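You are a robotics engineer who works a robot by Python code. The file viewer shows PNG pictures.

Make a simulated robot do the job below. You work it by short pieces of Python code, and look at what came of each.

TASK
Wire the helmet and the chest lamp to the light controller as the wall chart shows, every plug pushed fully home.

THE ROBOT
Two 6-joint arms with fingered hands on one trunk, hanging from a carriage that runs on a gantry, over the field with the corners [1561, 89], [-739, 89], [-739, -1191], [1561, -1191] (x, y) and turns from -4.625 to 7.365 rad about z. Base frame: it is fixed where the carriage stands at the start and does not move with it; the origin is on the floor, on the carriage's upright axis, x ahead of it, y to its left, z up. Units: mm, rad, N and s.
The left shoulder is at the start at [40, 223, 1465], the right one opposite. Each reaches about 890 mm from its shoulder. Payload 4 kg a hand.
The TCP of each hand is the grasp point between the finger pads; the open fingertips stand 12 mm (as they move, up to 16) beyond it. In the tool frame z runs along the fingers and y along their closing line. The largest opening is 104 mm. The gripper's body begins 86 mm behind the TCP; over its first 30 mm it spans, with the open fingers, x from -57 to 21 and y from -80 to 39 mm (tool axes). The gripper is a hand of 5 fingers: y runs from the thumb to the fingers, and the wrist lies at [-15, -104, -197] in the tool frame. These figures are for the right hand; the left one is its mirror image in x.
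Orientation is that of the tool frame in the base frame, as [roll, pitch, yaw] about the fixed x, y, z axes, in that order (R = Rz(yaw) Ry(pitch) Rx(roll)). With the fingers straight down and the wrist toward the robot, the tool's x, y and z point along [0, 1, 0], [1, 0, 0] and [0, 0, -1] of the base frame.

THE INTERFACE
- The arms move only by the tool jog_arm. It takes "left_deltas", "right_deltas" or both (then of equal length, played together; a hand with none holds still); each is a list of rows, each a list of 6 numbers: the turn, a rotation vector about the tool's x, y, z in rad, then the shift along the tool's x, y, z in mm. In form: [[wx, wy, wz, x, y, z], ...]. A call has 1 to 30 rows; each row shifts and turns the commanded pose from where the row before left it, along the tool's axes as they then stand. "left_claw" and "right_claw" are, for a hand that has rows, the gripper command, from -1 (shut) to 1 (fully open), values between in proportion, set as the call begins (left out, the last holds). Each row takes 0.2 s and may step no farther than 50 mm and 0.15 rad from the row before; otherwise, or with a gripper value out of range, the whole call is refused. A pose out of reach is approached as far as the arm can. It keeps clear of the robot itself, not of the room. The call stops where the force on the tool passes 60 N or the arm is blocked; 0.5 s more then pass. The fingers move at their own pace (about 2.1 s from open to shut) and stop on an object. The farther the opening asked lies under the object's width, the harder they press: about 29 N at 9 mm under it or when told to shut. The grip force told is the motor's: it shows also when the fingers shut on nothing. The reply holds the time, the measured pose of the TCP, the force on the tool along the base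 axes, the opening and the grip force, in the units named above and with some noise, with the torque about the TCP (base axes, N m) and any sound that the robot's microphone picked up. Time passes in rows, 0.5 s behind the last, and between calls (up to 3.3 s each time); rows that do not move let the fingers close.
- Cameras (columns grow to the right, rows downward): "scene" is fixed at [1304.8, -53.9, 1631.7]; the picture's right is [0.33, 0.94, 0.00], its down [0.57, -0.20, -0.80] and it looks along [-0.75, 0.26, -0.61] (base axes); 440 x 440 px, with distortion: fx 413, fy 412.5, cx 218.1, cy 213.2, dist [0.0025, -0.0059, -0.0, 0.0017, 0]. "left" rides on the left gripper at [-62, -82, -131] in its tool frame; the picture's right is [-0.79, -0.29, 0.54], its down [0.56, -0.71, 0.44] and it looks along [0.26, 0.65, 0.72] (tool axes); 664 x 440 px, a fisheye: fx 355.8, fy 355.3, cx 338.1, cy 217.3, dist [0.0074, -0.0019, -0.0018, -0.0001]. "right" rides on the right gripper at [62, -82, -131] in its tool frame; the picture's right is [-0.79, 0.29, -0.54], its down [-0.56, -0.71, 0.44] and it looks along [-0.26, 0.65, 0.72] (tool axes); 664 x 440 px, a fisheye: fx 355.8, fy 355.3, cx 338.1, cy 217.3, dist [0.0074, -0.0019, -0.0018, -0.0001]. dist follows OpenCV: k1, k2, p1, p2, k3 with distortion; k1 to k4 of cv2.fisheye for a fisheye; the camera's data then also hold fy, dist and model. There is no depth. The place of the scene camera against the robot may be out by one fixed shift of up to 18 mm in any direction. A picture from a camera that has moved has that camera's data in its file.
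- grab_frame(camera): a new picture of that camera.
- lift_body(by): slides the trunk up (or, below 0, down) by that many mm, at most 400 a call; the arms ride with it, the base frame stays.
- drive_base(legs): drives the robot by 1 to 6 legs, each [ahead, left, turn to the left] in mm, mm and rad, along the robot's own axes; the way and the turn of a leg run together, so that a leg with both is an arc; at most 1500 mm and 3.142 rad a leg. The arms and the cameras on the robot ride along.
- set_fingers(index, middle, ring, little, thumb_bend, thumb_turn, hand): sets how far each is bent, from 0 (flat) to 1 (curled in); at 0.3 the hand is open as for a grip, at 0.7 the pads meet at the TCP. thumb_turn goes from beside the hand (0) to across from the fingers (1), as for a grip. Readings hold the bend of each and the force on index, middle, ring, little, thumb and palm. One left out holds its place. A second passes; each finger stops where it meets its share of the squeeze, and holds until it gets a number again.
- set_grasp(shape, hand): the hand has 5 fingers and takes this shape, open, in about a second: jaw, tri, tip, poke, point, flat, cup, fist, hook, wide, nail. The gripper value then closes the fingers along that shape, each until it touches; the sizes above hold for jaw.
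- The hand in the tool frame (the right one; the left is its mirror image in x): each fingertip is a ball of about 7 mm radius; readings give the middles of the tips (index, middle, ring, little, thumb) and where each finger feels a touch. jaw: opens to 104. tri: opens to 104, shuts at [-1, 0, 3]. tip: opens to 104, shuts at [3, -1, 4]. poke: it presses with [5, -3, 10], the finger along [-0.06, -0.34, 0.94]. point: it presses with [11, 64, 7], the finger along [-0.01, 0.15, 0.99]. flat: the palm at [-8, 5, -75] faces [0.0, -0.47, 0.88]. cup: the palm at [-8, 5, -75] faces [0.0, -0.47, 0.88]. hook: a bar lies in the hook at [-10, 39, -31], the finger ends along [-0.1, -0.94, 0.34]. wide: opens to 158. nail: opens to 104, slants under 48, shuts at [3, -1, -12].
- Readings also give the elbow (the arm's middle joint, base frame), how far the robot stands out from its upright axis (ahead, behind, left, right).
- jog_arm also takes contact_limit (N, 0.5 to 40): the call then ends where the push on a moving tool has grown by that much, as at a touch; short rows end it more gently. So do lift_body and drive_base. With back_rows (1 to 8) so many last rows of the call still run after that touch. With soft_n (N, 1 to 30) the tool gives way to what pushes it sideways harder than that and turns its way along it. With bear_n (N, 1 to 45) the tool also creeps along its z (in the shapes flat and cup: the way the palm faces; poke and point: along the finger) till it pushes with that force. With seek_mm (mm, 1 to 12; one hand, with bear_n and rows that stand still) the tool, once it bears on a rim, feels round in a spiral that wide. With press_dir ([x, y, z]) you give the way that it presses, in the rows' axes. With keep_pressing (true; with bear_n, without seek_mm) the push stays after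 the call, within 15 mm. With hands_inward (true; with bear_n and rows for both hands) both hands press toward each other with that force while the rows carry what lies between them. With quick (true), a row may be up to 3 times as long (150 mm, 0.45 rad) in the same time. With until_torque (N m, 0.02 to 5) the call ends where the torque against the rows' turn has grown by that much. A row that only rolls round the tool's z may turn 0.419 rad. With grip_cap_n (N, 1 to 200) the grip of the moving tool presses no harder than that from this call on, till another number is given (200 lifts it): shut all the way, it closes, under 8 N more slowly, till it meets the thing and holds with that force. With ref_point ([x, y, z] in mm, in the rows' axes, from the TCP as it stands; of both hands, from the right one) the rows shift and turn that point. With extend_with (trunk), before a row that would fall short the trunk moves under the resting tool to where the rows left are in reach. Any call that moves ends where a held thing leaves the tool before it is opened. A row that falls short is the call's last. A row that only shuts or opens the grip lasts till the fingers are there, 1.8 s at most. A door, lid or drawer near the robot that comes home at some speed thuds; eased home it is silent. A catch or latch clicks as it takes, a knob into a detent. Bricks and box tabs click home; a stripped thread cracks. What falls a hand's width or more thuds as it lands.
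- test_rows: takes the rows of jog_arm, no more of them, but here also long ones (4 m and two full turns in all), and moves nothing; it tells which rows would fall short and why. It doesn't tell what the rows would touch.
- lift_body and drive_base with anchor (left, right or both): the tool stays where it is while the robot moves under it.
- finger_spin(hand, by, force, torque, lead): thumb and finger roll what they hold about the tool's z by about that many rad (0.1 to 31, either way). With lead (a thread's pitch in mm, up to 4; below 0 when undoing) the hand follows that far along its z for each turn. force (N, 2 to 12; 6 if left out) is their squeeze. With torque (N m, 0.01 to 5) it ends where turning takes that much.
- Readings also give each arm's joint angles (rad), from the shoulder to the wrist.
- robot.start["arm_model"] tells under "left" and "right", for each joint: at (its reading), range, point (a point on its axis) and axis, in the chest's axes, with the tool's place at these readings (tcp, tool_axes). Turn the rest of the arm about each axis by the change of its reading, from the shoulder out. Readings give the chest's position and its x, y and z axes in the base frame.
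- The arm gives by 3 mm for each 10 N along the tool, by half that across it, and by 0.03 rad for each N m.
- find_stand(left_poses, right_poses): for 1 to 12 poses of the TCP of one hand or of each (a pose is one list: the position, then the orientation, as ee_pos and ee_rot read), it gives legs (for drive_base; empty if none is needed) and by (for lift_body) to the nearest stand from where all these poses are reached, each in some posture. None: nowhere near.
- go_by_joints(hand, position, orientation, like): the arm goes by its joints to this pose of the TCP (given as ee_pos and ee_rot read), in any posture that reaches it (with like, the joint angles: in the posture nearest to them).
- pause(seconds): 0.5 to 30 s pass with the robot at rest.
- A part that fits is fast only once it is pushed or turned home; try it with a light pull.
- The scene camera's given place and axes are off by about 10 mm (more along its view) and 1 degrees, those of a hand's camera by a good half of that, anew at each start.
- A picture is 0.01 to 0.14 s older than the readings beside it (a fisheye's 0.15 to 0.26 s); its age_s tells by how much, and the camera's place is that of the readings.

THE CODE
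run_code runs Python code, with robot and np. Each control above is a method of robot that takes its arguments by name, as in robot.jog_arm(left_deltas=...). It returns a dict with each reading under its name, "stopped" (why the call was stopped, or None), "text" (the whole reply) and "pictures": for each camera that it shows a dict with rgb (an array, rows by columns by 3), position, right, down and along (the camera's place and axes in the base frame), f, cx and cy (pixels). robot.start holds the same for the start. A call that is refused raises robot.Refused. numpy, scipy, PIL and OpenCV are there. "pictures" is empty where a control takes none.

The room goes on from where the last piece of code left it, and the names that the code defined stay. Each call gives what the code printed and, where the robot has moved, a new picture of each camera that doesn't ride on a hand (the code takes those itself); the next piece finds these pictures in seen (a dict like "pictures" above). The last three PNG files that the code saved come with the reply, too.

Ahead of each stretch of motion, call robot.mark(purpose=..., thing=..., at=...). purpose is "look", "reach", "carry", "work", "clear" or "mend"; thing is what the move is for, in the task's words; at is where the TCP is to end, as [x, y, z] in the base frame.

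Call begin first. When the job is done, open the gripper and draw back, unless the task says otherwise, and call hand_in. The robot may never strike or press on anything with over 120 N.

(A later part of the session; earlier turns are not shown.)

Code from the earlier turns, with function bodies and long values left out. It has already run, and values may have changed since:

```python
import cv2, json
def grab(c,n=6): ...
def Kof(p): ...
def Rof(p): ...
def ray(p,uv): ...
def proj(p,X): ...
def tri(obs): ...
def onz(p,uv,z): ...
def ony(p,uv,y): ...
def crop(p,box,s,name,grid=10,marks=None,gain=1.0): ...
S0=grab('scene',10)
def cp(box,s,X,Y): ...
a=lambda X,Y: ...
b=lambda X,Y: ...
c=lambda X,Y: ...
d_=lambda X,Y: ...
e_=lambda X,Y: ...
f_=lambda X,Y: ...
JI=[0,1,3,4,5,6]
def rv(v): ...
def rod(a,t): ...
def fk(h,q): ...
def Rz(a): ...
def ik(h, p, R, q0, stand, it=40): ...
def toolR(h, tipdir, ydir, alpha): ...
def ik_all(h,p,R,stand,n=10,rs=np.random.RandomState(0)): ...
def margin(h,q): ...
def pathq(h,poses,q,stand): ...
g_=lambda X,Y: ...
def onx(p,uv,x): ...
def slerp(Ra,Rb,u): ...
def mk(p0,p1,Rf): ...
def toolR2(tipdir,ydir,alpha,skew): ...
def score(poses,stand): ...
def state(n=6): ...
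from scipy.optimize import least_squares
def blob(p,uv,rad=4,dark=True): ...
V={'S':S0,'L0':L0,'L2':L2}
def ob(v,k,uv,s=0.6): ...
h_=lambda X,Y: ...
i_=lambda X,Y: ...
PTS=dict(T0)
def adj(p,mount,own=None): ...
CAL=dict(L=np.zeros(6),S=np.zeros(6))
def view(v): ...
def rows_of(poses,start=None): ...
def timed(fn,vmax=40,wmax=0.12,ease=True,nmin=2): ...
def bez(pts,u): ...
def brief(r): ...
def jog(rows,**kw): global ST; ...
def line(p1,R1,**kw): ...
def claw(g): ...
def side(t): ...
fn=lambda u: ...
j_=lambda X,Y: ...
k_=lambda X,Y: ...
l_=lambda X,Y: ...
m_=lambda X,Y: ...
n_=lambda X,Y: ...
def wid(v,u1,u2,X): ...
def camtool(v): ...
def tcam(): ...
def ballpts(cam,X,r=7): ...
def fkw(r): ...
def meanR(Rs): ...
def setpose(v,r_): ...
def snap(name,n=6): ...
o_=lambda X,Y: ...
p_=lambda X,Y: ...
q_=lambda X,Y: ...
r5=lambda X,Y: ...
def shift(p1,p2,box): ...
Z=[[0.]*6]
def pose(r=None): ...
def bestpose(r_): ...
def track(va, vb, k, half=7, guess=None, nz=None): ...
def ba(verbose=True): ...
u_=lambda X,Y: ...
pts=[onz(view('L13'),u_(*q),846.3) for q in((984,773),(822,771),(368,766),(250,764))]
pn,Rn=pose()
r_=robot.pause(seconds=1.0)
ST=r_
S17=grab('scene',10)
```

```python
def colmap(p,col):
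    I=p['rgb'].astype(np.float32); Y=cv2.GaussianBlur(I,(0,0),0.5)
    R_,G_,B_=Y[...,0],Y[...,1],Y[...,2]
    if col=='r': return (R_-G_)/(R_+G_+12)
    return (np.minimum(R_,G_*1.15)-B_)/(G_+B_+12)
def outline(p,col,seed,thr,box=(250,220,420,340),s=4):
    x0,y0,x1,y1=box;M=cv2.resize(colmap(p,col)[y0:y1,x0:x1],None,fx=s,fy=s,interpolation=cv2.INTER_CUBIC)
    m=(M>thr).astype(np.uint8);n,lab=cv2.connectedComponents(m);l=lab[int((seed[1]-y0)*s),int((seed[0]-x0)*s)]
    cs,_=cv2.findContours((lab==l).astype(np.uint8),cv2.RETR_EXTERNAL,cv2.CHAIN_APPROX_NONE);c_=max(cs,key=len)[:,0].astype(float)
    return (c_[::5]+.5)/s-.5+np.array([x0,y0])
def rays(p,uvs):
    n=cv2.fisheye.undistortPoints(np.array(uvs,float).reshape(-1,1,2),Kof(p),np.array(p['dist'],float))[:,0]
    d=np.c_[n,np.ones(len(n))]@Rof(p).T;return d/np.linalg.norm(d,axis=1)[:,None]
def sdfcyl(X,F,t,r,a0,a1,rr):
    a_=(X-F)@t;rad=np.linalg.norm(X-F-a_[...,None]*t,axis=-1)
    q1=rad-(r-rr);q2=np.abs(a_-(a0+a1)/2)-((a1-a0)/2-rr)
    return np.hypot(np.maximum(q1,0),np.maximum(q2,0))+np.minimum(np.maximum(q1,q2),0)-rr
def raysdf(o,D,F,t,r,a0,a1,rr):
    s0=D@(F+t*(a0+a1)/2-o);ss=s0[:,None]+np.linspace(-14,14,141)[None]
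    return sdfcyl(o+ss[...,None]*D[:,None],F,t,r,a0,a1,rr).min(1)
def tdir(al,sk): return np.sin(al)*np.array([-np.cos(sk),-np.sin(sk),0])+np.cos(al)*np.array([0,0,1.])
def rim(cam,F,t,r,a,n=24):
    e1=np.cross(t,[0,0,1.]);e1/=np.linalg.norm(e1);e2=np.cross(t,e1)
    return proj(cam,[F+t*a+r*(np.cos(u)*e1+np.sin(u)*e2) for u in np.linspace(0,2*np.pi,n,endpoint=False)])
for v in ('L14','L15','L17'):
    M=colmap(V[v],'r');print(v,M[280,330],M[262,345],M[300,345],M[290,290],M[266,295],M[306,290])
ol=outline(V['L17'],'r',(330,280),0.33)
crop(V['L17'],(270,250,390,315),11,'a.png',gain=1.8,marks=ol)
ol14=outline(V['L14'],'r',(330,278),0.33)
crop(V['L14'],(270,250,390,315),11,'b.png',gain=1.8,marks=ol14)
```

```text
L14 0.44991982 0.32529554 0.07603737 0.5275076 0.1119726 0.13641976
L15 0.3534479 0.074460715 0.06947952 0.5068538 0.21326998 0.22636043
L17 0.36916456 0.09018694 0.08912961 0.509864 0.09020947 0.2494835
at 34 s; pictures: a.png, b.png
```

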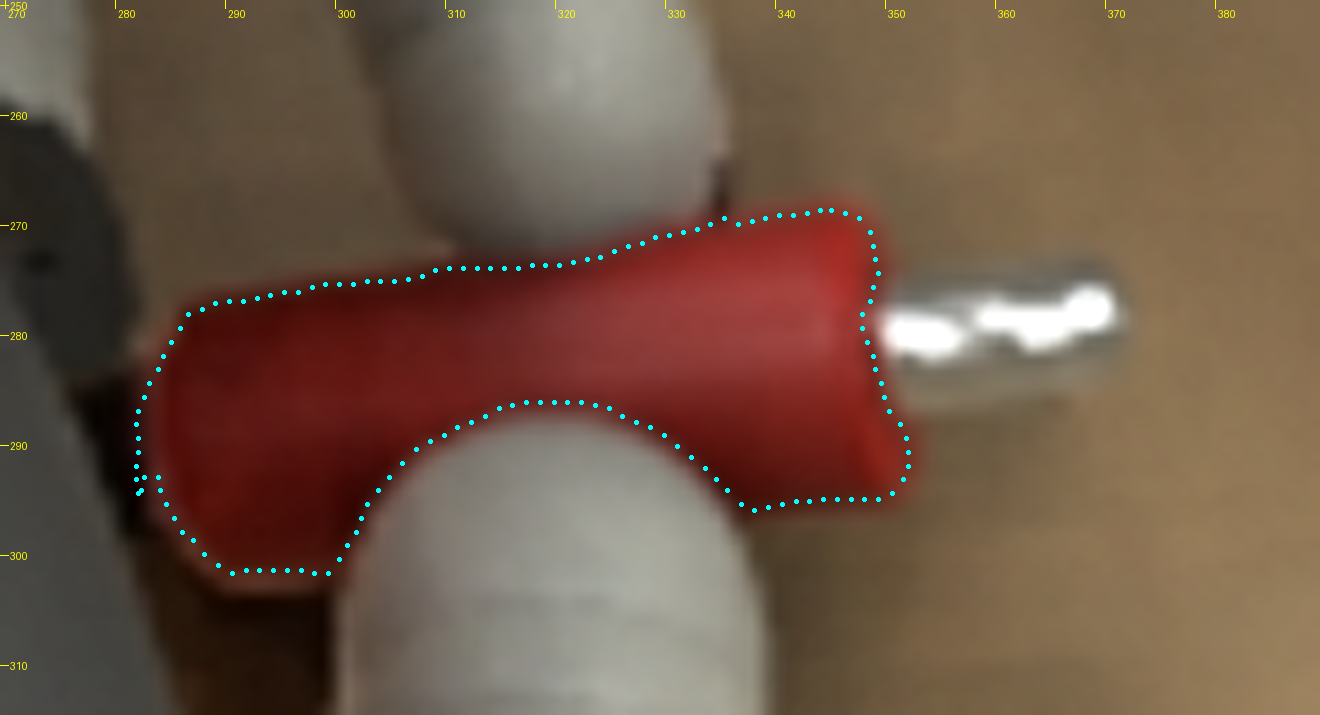

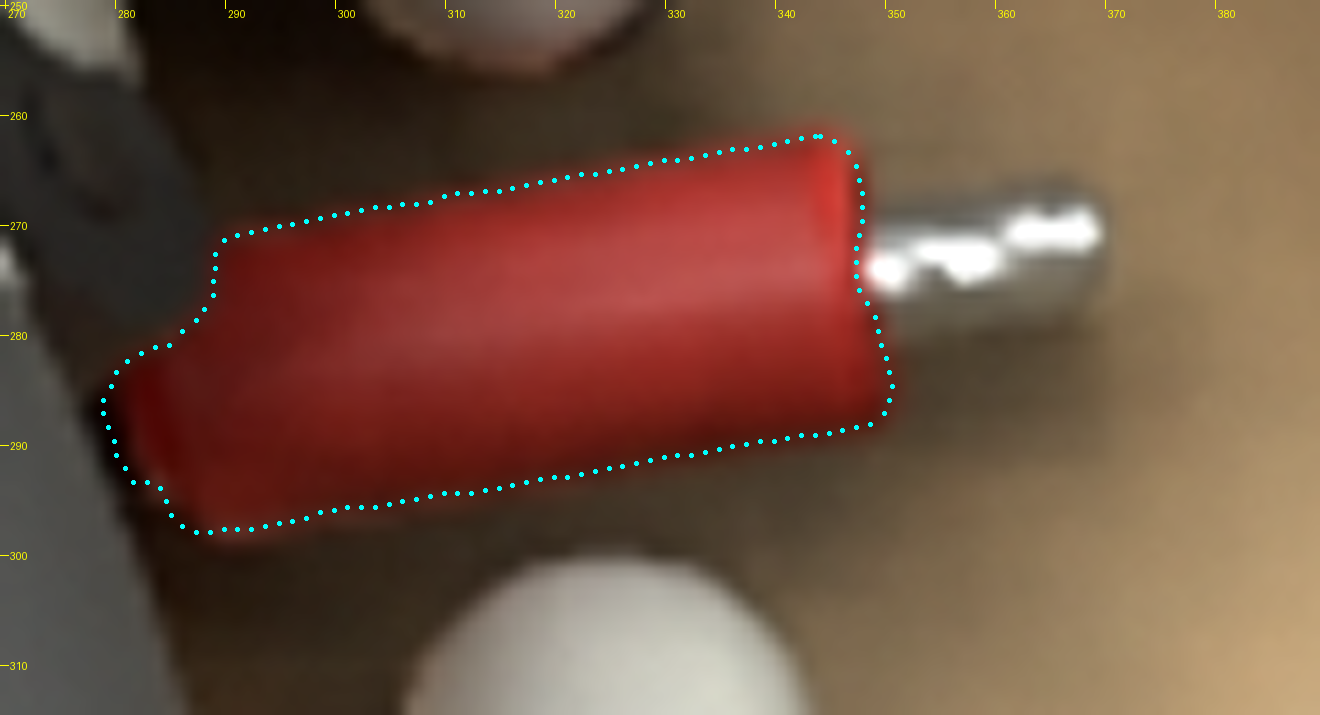

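```python
def fitplug(v,col,seed,thr,excl,al0=67,sk0=14,sk_sig=3,r=6.0,pri=True,verbose=True,tipuv=None,pinL=9.8,thr_bias=0.15,off0=4.0,off_sig=1.2):
    cam=tcam();o=cam['position'];ol=outline(V[v],col,seed,thr)
    keep=np.ones(len(ol),bool)
    for (x0,y0,x1,y1) in excl: keep&=~((ol[:,0]>=x0)&(ol[:,0]<=x1)&(ol[:,1]>=y0)&(ol[:,1]<=y1))
    ol=ol[keep];D=rays(cam,ol);tp=V[v]['tips'];I_,T_=tp[0],tp[4];mid=(I_+T_)/2
    def un(x): return x[:3],tdir(x[3],x[4])
    def f(x):
        F,t=un(x);res=[(raysdf(o,D,F,t,r,-29,0,1.0)+thr_bias+x[5])/0.5,[x[5]/0.25]]
        if tipuv is not None: res.append((proj(cam,F+t*pinL)[0]-np.array(tipuv))/0.7)
        if pri:
            aI,aT=(I_-F)@t,(T_-F)@t;dI=np.linalg.norm(I_-F-aI*t);dT=np.linalg.norm(T_-F-aT*t)
            yv=(I_-T_)/np.linalg.norm(I_-T_);zv=np.cross(yv,t);zv*=np.sign(zv[2]);off=(F-mid)@zv/np.linalg.norm(zv)
            res.append([(dT-dI-0.9)/0.6,(x[4]-np.radians(sk0))/np.radians(sk_sig),(off-off0)/off_sig])
            f.info=dict(aI=aI,aT=aT,dI=dI,dT=dT,off=off)
        return np.concatenate(res)
    t0=tdir(np.radians(al0),np.radians(sk0));x0=np.r_[mid+t0*12+np.array([1,0,3.]),np.radians(al0),np.radians(sk0),0]
    s=least_squares(f,x0,x_scale=[1,1,1,.05,.05,.1],loss='soft_l1',diff_step=None);f(s.x);F,t=un(s.x)
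    C=np.linalg.inv(s.jac.T@s.jac)
    if verbose: print(v,'F',F,'al,sk',np.degrees(s.x[3:5]),'tip',F+t*pinL,'bias',round(s.x[5],2),'sd',np.sqrt(np.diag(C))[:3],np.degrees(np.sqrt(np.diag(C))[3:5]),'rms',np.sqrt(np.mean(s.fun[:len(D)]**2)).round(2)*.5,{k:round(float(x),1) for k,x in getattr(f,'info',{}).items()})
    return F,t,ol
def showplug(v,F,t,ol,name,pinL=9.8,pr=2.55,box=(270,245,390,315),extra=None):
    cam=tcam();m=np.r_[rim(cam,F,t,6,-.5),rim(cam,F,t,6,-28),rim(cam,F,t,pr,pinL-1,10),proj(cam,F+t*pinL)]
    if extra is not None: m=np.r_[m,extra]
    crop(V[v],box,11,name,gain=1.8,marks=m)
pn,Rn=V['L14']['pose'];print('L14 truth F',Rn.T@(pts[1]-pn),'tip',Rn.T@(pts[0]-pn))
F,t,ol=fitplug('L14','r',(330,278),0.33,[(0,0,292,400),(344,268,360,282)],pri=False)
F,t,ol=fitplug('L15','r',(330,278),0.33,[(0,0,290,400),(344,272,360,286),(298,283,341,310),(303,260,337,278)],off0=1.6,off_sig=0.7)
F,t,ol=fitplug('L17','r',(330,280),0.33,[(0,0,290,400),(344,273,360,288),(298,283,341,310),(306,260,338,278)])
showplug('L17',F,t,ol,'a.png')
pn,Rn=V['L17']['pose'];Sv=adj(S17,CAL['S'])
print('scene pred',proj(Sv,pn+Rn@(F+t*5)),'obs',blob(S17,(180.4,268),2.2,False),'ref',proj(Sv,PTS['r1tip']+np.array([.43,4.8,0])),blob(S0,(181.6,275),2.2,False))
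```

```text
L14 truth F [-14.06  -4.04  -6.25] tip [-23.13  -6.29  -2.29]
L14 F [-13.83  -3.49  -5.1 ] al,sk [65.01 12.03] tip [-22.52  -5.34  -0.96] bias -0.01 sd [2.42 3.66 5.56] [6.   3.23] rms 0.07 {}
L15 F [-12.69  -5.    -3.62] al,sk [56.32 11.77] tip [-20.67  -6.66   1.81] bias -0.1 sd [0.81 1.   1.45] [4.86 2.76] rms 0.115 {'aI': -11.8, 'aT': -13.7, 'dI': 11.8, 'dT': 11.7, 'off': 2.8}
L17 F [-12.88  -5.92  -3.74] al,sk [68.16 15.15] tip [-21.66  -8.3   -0.09] bias 0.18 sd [0.36 0.6  1.15] [4.78 2.23] rms 0.12 {'aI': -11.5, 'aT': -12.0, 'dI': 11.6, 'dT': 12.3, 'off': 4.9}
scene pred [[180.56 269.03]] obs (np.float64(180.72961589949796), np.float64(268.0086839199704)) ref [[182.04 275.11]] (np.float64(182.0122380662818), np.float64(274.6933282702614))
at 34 s; pictures: a.png
```

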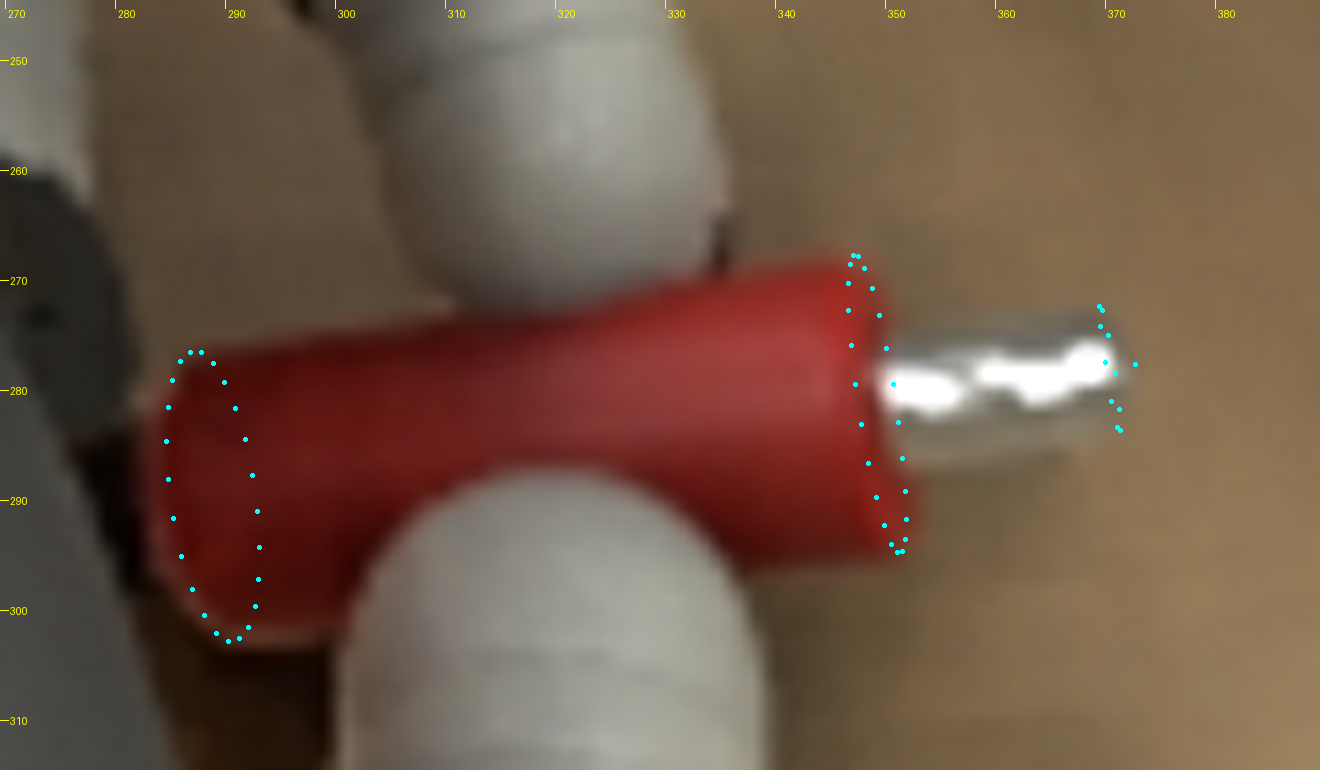

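```python
BODY={'cam':((-67,-95,-146),19),'thumbIP':((-3,-35,-24),10),'thumbB':((-12,-45,-80),13),'idxPIP':((-10,38,-32),9),'idxDIP':((-8,26,-14),8),'ring':((33,20,-35),9),'little':((48,19,-45),8),'littleM':((50,20,-80),9),'wrist':((15,-104,-197),58),'cuff':((15,-60,-140),42)}
def ground(x,y,r=0):
    h=840.2
    for (x0,x1,y0,y1,z) in ((515,705,201.5,269.5,870),(503,569,401,435,893),(660,725,400,434,893),(303,369,302,336,893),(465,607,432,462,1045),(640,750,435,455,990)):
        if x0-r<x<x1+r and y0-r<y<y1+r: h=max(h,z)
    d=np.hypot(x-337,y-432)-r
    if d<99: h=max(h,965+np.sqrt(max(99**2-max(d,0)**2,0)))
    return h
def clear(path,extra={}):
    out={}
    for k,(c_,r_) in {**BODY,**extra}.items():
        vals=[]
        for p,R in path:
            X=p+R@np.array(c_,float);vals.append(X[2]-r_-ground(X[0],X[1],r_*.7))
        out[k]=(round(min(vals),1),int(np.argmin(vals)))
    return out
def vertR(al,sk,yaw): return toolR2((0,0,-1),(np.cos(np.radians(yaw)),np.sin(np.radians(yaw)),0),np.radians(al),np.radians(sk))
TIP=np.array([-22.1,-8.9,-1.5])
Rv=vertR(68,16,-20);hole=PTS['s2'].copy();print(hole)
p0,R0=pose();tip0=p0+R0@TIP;tip1=hole+np.array([0,0,28])
sm=lambda u:u*u*(3-2*u)
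def fn(u):
    R=slerp(R0,Rv,u);return bez([tip0,tip0+np.array([5,10,55]),tip1+np.array([-8,-35,15]),tip1],u)-R@TIP,R
path=timed(fn,vmax=25,wmax=0.11);print(len(path),clear(path,{'tip':(TIP,2)}))
print(clear([(hole+np.array([0,0,-4])-Rv@TIP,Rv)]))
rows=rows_of(path);print(robot.test_rows(left_deltas=rows+rows_of([(hole+np.array([0,0,-10])-Rv@TIP,Rv)],path[-1]))['text'])
def curstand():
    cp_=ST['chest position'];ax=ST['chest axes'][0];return (cp_[0],cp_[1],np.arctan2(ax[1],ax[0]),cp_[2])
def qpath(path):
    mm,ms,Q=pathq('left',path,np.array(ST['left_joint angles'])[JI],curstand());print('margin',round(mm,2),'sv',round(ms,2),'n',len(Q),Q[-1] if Q else None,'max dq',np.abs(np.diff(np.array(Q),axis=0)).max(0) if len(Q)>1 else None);return Q
Q=qpath(path)
```

```text
[575.78 241.56 869.77]
16 {'cam': (np.float64(30.7), 15), 'thumbIP': (np.float64(31.7), 0), 'thumbB': (np.float64(73.7), 15), 'idxPIP': (np.float64(39.1), 0), 'idxDIP': (np.float64(23.1), 0), 'ring': (np.float64(28.1), 0), 'little': (np.float64(33.5), 0), 'littleM': (np.float64(34.8), 0), 'wrist': (np.float64(81.6), 15), 'cuff': (np.float64(74.0), 0), 'tip': (np.float64(23.8), 0)}
{'cam': (np.float64(-1.3), 0), 'thumbIP': (np.float64(4.5), 0), 'thumbB': (np.float64(41.7), 0), 'idxPIP': (np.float64(21.0), 0), 'idxDIP': (np.float64(13.9), 0), 'ring': (np.float64(55.8), 0), 'little': (np.float64(73.7), 0), 'littleM': (np.float64(87.8), 0), 'wrist': (np.float64(49.6), 0), 'cuff': (np.float64(55.5), 0)}
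every row is in reach
left fingertips at the last pose, as now bent (base frame): [[584.0, 236.0, 882.0], [558.0, 210.0, 910.0], [551.0, 211.0, 928.0], [546.0, 212.0, 943.0], [563.0, 243.0, 882.0]]
margin 0.21 sv 0.21 n 16 [-0.09  0.5   1.49  2.04 -0.7  -2.78] max dq [0.06 0.03 0.12 0.19 0.11 0.24]
at 34 s; pictures: scene
```

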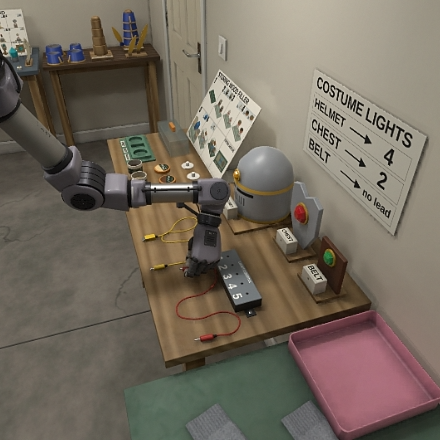

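```python
Rv=vertR(67,16,-17)
path=timed(fn,vmax=25,wmax=0.11)
jog(rows_of(path)+Z*2)
snap('L18');S18=grab('scene',10)
crop(V['L18'],(0,0,664,440),2,'a.png',grid=50,gain=1.3,marks=proj(view('L18'),[PTS[k] for k in('s1','s2','s3','s4','s5','cA','cB','cC','cD','chS','beS')]))
crop(V['L18'],(270,190,480,370),6,'b.png',gain=1.5)
crop(S18,(160,200,280,300),10,'c.png',gain=1.5)
```

```text
{'stopped': None, 'time_s': 37.9, 'left_ee_pos': [582.1, 253.3, 920.1], 'left_ee_rot': [2.568, -1.082, 1.911], 'left_wrist_force': [0.0, 0.3, -0.3], 'left_wrist_torque': [-0.01, 0.01, 0.02], 'left_finger_gap': 6.1, 'left_finger_force': 3.0, 'left_finger forces': [1.8, 0.0, 0.1, 0.0, 1.7, 0.0], 'left_joint angles': [-0.117, 0.478, 0.0, 1.541, 1.969, -0.621, -2.695], 'chest position': [716.7, -329.5, 1422.9]} tips [-6.8, 7.0, -11.7] [-1.2, -13.1, -13.7]
EXTRA ['left_mean force: [0.49, -0.23, -0.4]', 'left_touch: [[-5.2, 2.3, -8.5], -, -, -, [-3.2, -8.4, -10.1]]', 'right_mean force: [0.11, 0.0, 0.04]', "left joints allow a turn about the tool's z of: [1.571, -0.698]"]
at 38 s; pictures: scene, a.png, b.png, c.png
```

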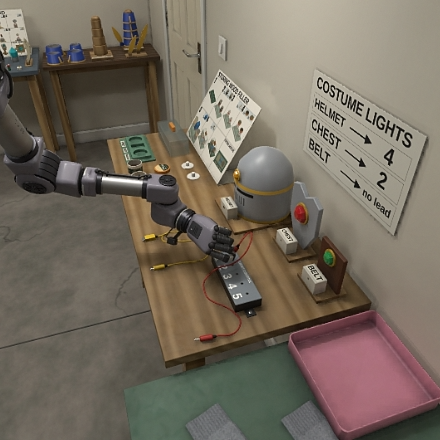

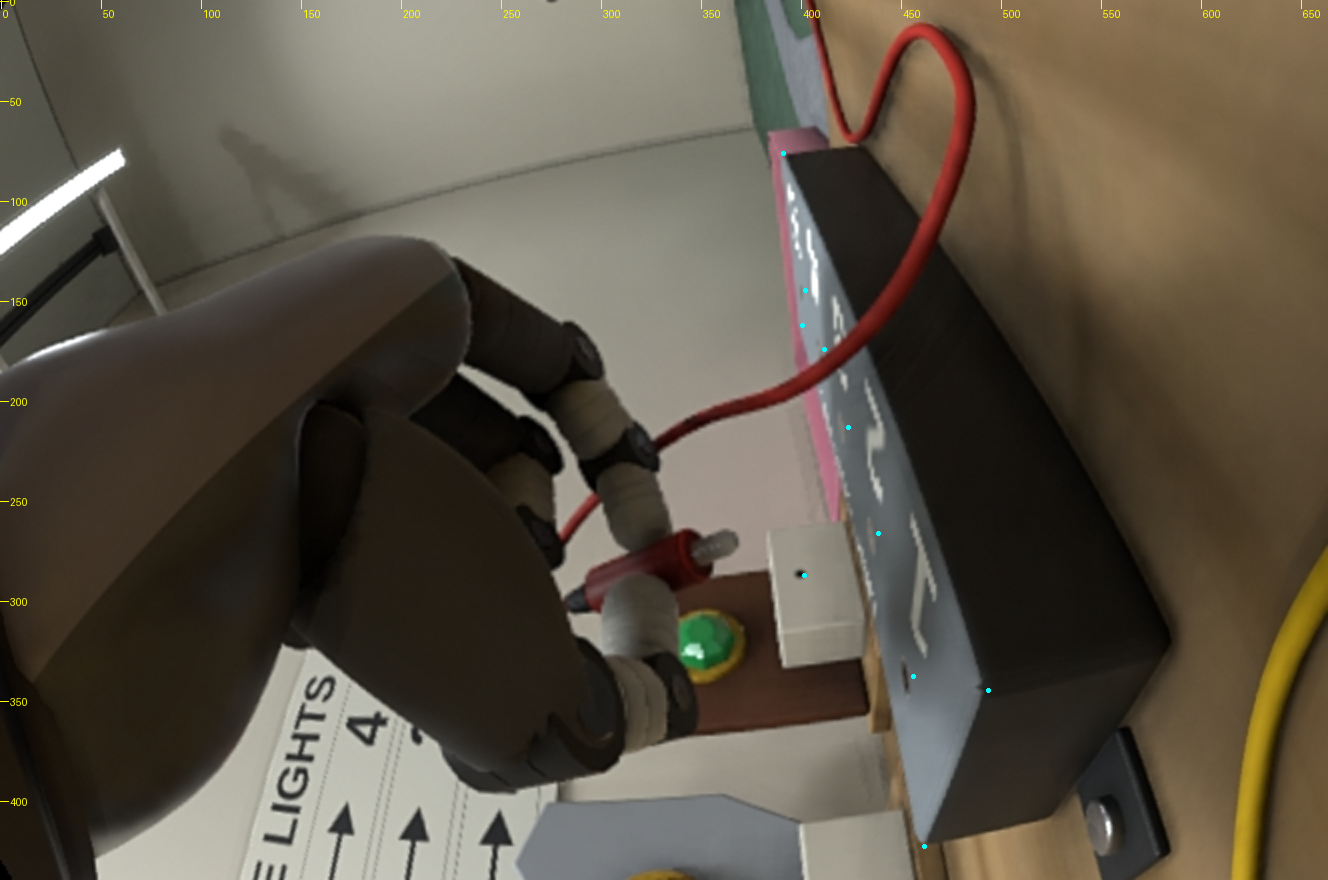

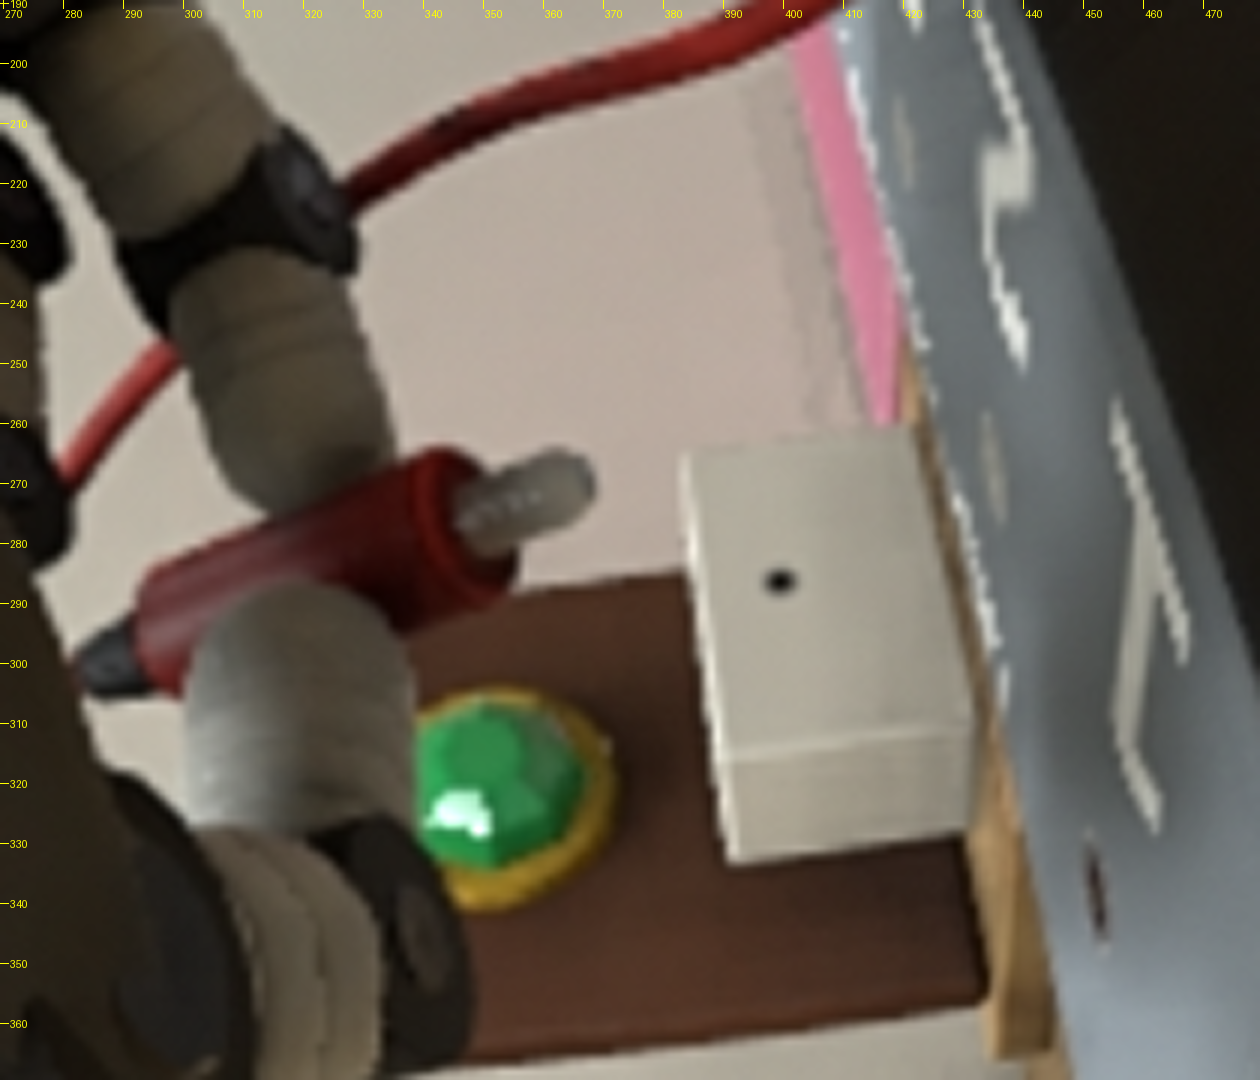

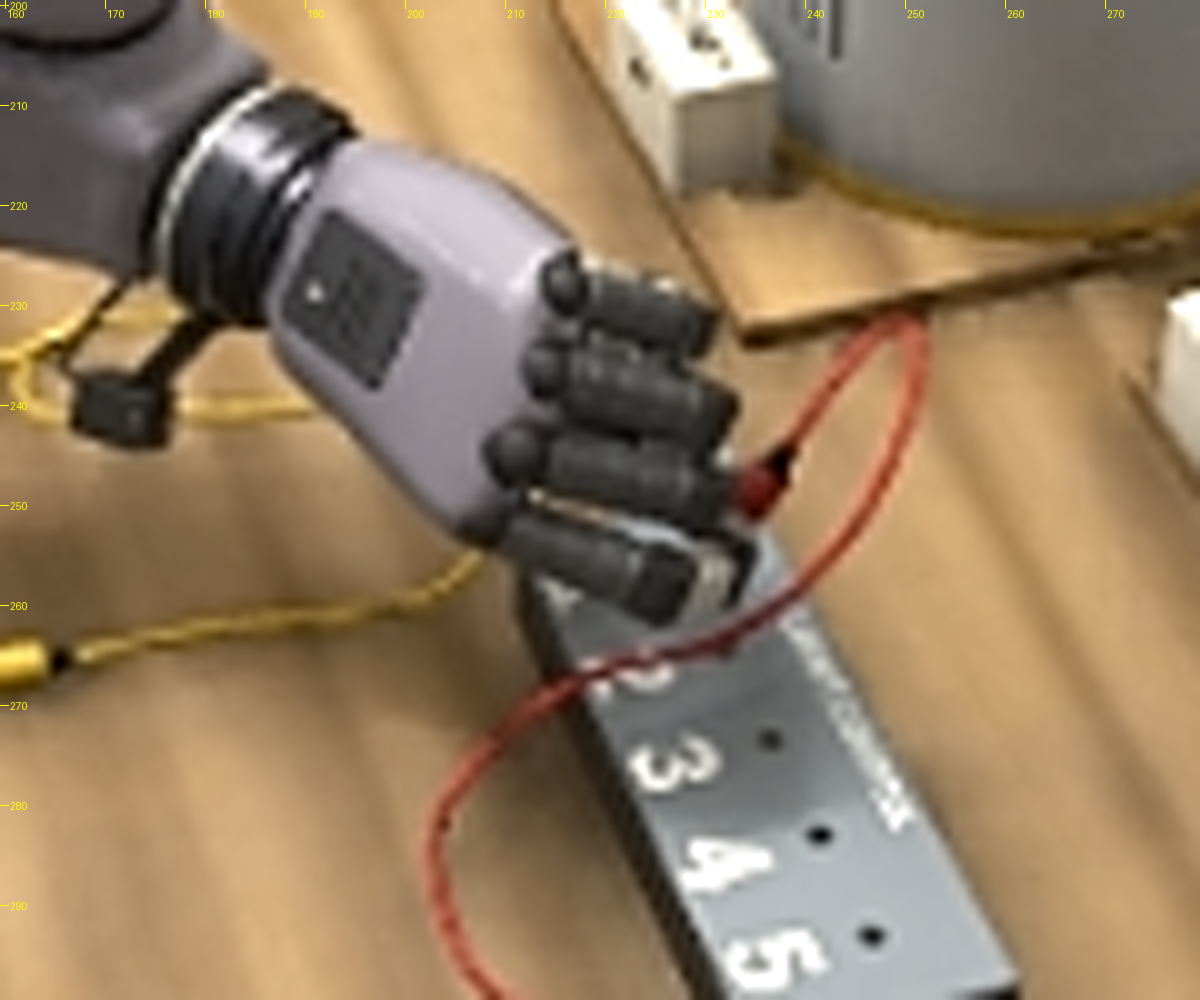

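```python
v_=lambda X,Y:cp((270,190),6,X,Y)
crop(V['L18'],(425,240,600,440),7,'a.png',gain=1.8)
crop(V['L18'],(365,55,465,235),8,'b.png',gain=1.6)
ol=outline(V['L18'],'r',(325,280),0.25,box=(270,240,380,320))
crop(V['L18'],(270,245,390,315),11,'c.png',gain=2.2)
```

```text
at 38 s; pictures: a.png, b.png, c.png
```

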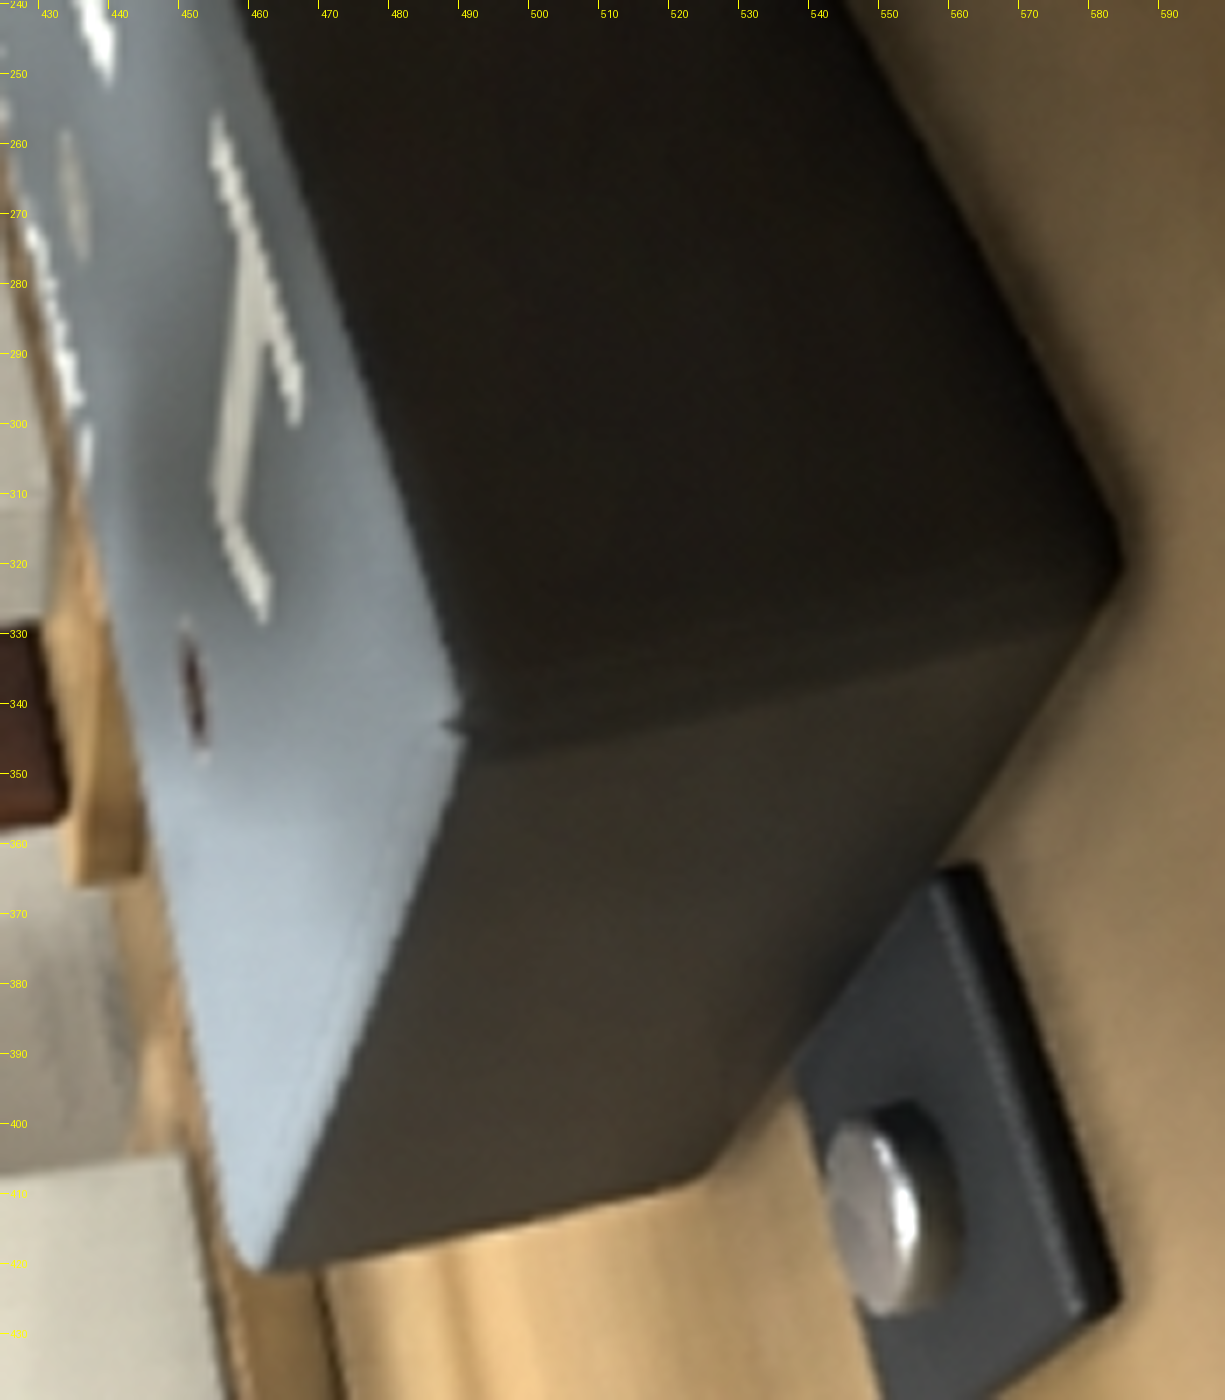

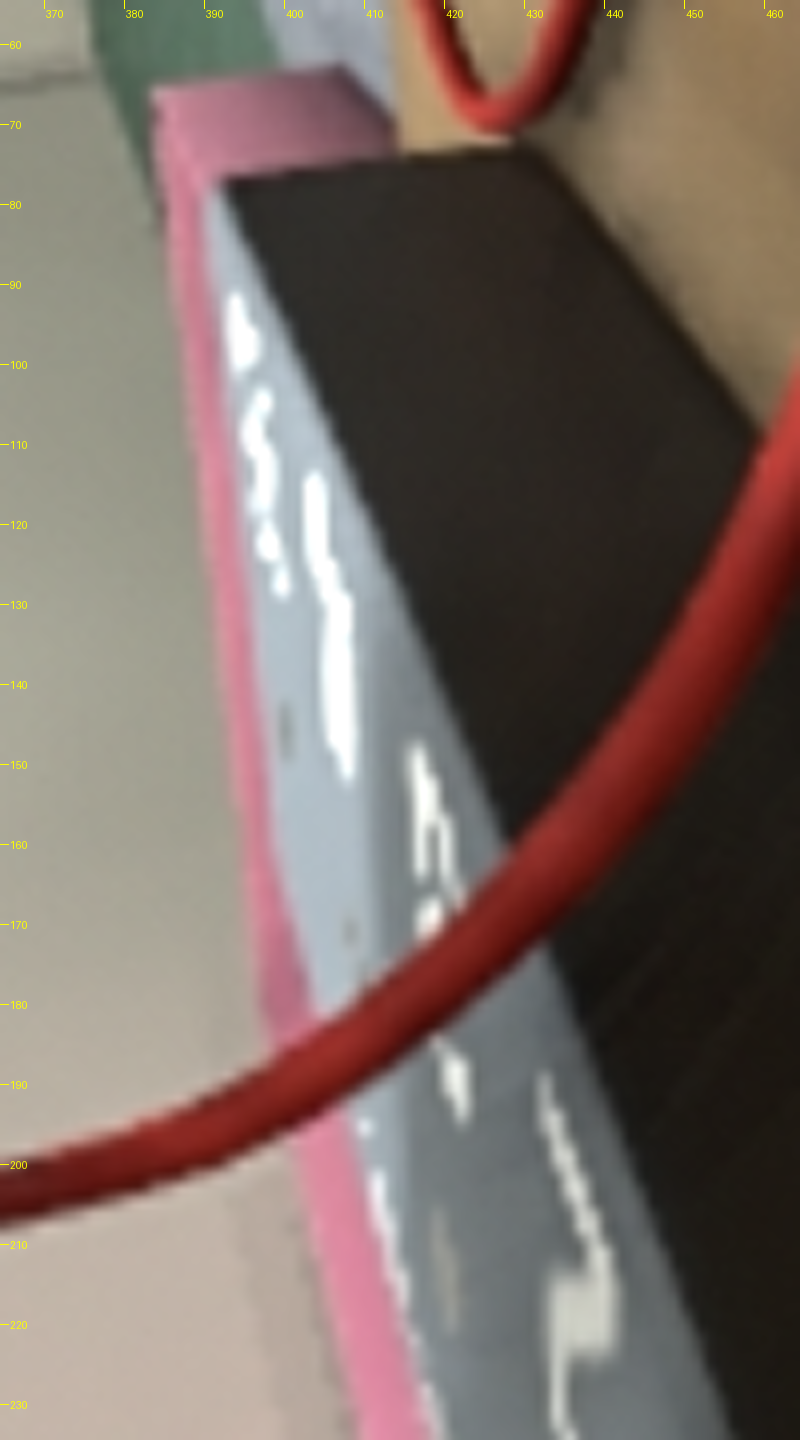

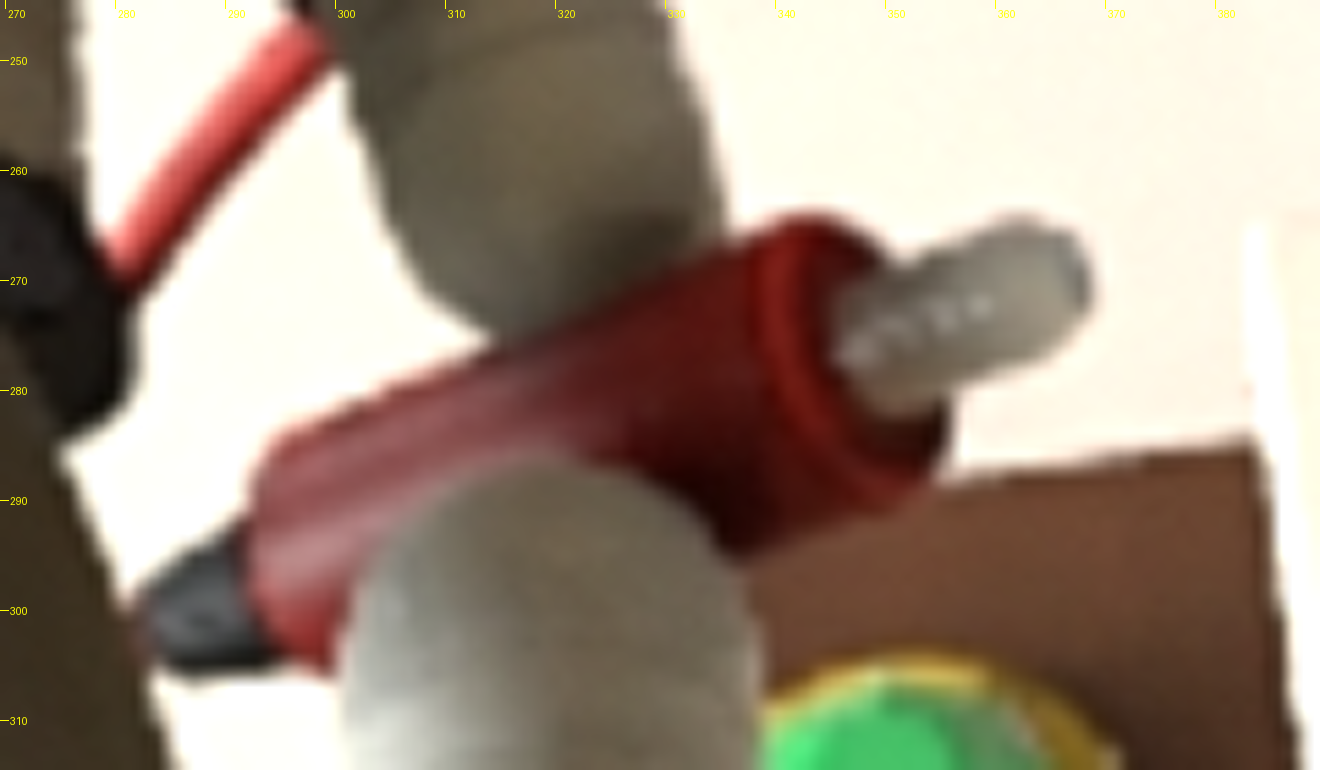

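```python
w_=lambda X,Y:cp((425,240),7,X,Y);x_=lambda X,Y:cp((365,55),8,X,Y);y_=lambda X,Y:cp((270,245),11,X,Y)
for k,uv,s_ in (('s1',w_(194,690),.4),('s2',w_(76,197),.5),('s3',x_(446,1272),.6),('s5',x_(286,734),.6),('cA',w_(468,727),1.),('cB',w_(252,1277),1.5),('cD',x_(216,178),1.2),('beS',blob(V['L18'],v_(780,581),4.5),.25),('beFL',v_(712,742),1.2),('beFR',v_(684,454),1.2)): ob('L18',k,uv,s_)
sd=ba()
for k in ('s1','s2','s4','cA','chS','beS'): print(k,PTS[k],sd[k])
def fitman(v,bodypts,pinpts,al0,sk0,off0=5,off_sig=1.0,sk_sig=4,pinL=9.7,pr=2.55,prr=1.3,L=30,extra=None):
    cam=tcam();o=cam['position'];Db=rays(cam,bodypts);Dp=rays(cam,pinpts);tp=V[v]['tips'];I_,T_=tp[0],tp[4];mid=(I_+T_)/2;info={}
    def f(x):
        F,t=x[:3],tdir(x[3],x[4])
        res=[(raysdf(o,Db,F,t,6,-L,0,1.1)+x[5])/0.3,(raysdf(o,Dp,F,t,pr,-3,pinL,prr)+x[5])/0.3,[x[5]/0.12]]
        aI,aT=(I_-F)@t,(T_-F)@t;dI=np.linalg.norm(I_-F-aI*t);dT=np.linalg.norm(T_-F-aT*t)
        yv=(I_-T_)/np.linalg.norm(I_-T_);zv=np.cross(yv,t);zv*=np.sign(zv[2]);off=(F-mid)@zv/np.linalg.norm(zv)
        res.append([(dT-dI-0.8)/0.6,(x[4]-np.radians(sk0))/np.radians(sk_sig),(off-off0)/off_sig]);info.update(aI=aI,aT=aT,dI=dI,dT=dT,off=off)
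        if extra: res.append(extra(F,t))
        return np.concatenate(res)
    x0=np.r_[mid+tdir(np.radians(al0),np.radians(sk0))*12+np.array([0,0,off0]),np.radians(al0),np.radians(sk0),0]
    s=least_squares(f,x0,x_scale=[1,1,1,.05,.05,.1],loss='soft_l1');f(s.x);F,t=s.x[:3],tdir(s.x[3],s.x[4]);C=np.sqrt(np.diag(np.linalg.inv(s.jac.T@s.jac)))
    print(v,'F',F,'al,sk',np.degrees(s.x[3:5]),'tip',F+t*pinL,'bias',round(s.x[5],2),'sd',C[:3],np.degrees(C[3:5]),'res',(s.fun[:len(Db)+len(Dp)]*.3).round(1),{k:round(float(x),1) for k,x in info.items()})
    return F,t
bp=[y_(*q) for q in [(290,435),(350,404),(420,373),(480,346),(700,252),(750,232),(810,213),(850,222),(880,245),(760,553),(820,533),(880,513),(925,493),(948,450),(950,410),(262,470),(246,520),(252,590),(275,650),(310,672)]]
pp=[y_(*q) for q in [(930,255),(980,228),(1025,215),(1065,228),(1090,268),(1088,305),(1060,340),(1010,368),(965,388)]]
F,t=fitman('L18',bp,pp,100,15,off0=5.6,off_sig=1.2)
showplug('L18',F,t,None,'a.png')
pn,Rn=V['L18']['pose'];print('tip world',pn+Rn@(F+9.7*t),'dir',Rn@t)
Sv=adj(S18,CAL['S']);print('boot pred',proj(Sv,[pn+Rn@(F-34*t)]),'obs',blob(S18,cp((160,200),10,783,460),2.0))
crop(S18,(220,230,256,266),30,'b.png',gain=1.5,grid=5,marks=proj(Sv,[pn+Rn@(F+a_*t) for a_ in(9.7,0,-30,-38)]))
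```

```text
S rms 0.25 {} 
L0 rms 0.25 {} (array([ 0.2 , -0.9 ,  0.02]), array([0.47, 0.15, 0.02]))
L2 rms 0.22 {} (array([ 0.97, -0.09,  0.03]), array([-0.73,  0.04,  0.74]))
L3 rms 0.29 {} (array([ 7.32,  2.44, 12.47]), array([-0.68,  1.02,  1.72]))
L4 rms 0.39 {} (array([1.54, 0.12, 5.27]), array([0.47, 0.49, 1.19]))
L5 rms 0.14 {} (array([ 0.06,  0.34, -0.18]), array([-0.93,  0.96,  0.94]))
L6 rms 0.28 {} (array([-0.29, -0.28, -0.81]), array([ 0.47, -0.36, -0.45]))
L13 rms 0.3 {} (array([ 0.02,  0.64, -0.3 ]), array([-0.25,  0.02, -0.34]))
L18 rms 0.83 {} (array([-0.56,  0.15,  0.5 ]), array([-0.32, -0.2 , -0.52]))
tips [[0.6, -1.8], [-0.5, 1.1], [1.0, 0.7], [1.5, -0.4], [-1.2, 0.6]]
L [-3.83 -3.86  3.63] [ 3.88  0.65 -0.28] +- [1.76 1.76 2.02] [0.43 0.47 0.55]
S [ 6.14 -7.47 -6.32] [11.25  0.68 -3.29]
s1 [540.61 241.6  870.4 ] [0.5  0.46 0.39]
s2 [575.72 241.59 870.39] [0.51 0.45 0.39]
s4 [645.93 241.58 870.39] [0.58 0.46 0.39]
cA [515.84 202.06 868.68] [0.51 0.52 0.49]
chS [535.95 401.44 881.02] [0.71 0.85 0.95]
beS [691.32 401.62 880.47] [0.79 0.74 0.65]
L18 F [-14.72  -6.24  -8.45] al,sk [98.47 15.8 ] tip [-23.95  -8.85  -9.88] bias -0.03 sd [0.29 0.41 0.65] [0.95 0.59] res [-0.1  0.1  0.1  0.2  0.1  0.  -0.   0.  -0.1 -0.2 -0.1  0.   0.1  0.  -0.1 -0.3 -0.2 -0.   0.4  0.  -0.1  0.1 -0.   0.1  0.1 -0.1 -0.2  0.1  0.2] {'aI': -10.6, 'aT': -10.2, 'dI': 11.6, 'dT': 12.4, 'off': 5.8}
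tip world [574.51 234.92 899.99] dir [-0.15 -0.51 -0.85]
boot pred [[238.88 245.47]] obs (np.float64(237.77247361064872), np.float64(245.44560001309648))
at 38 s; pictures: a.png, b.png
```

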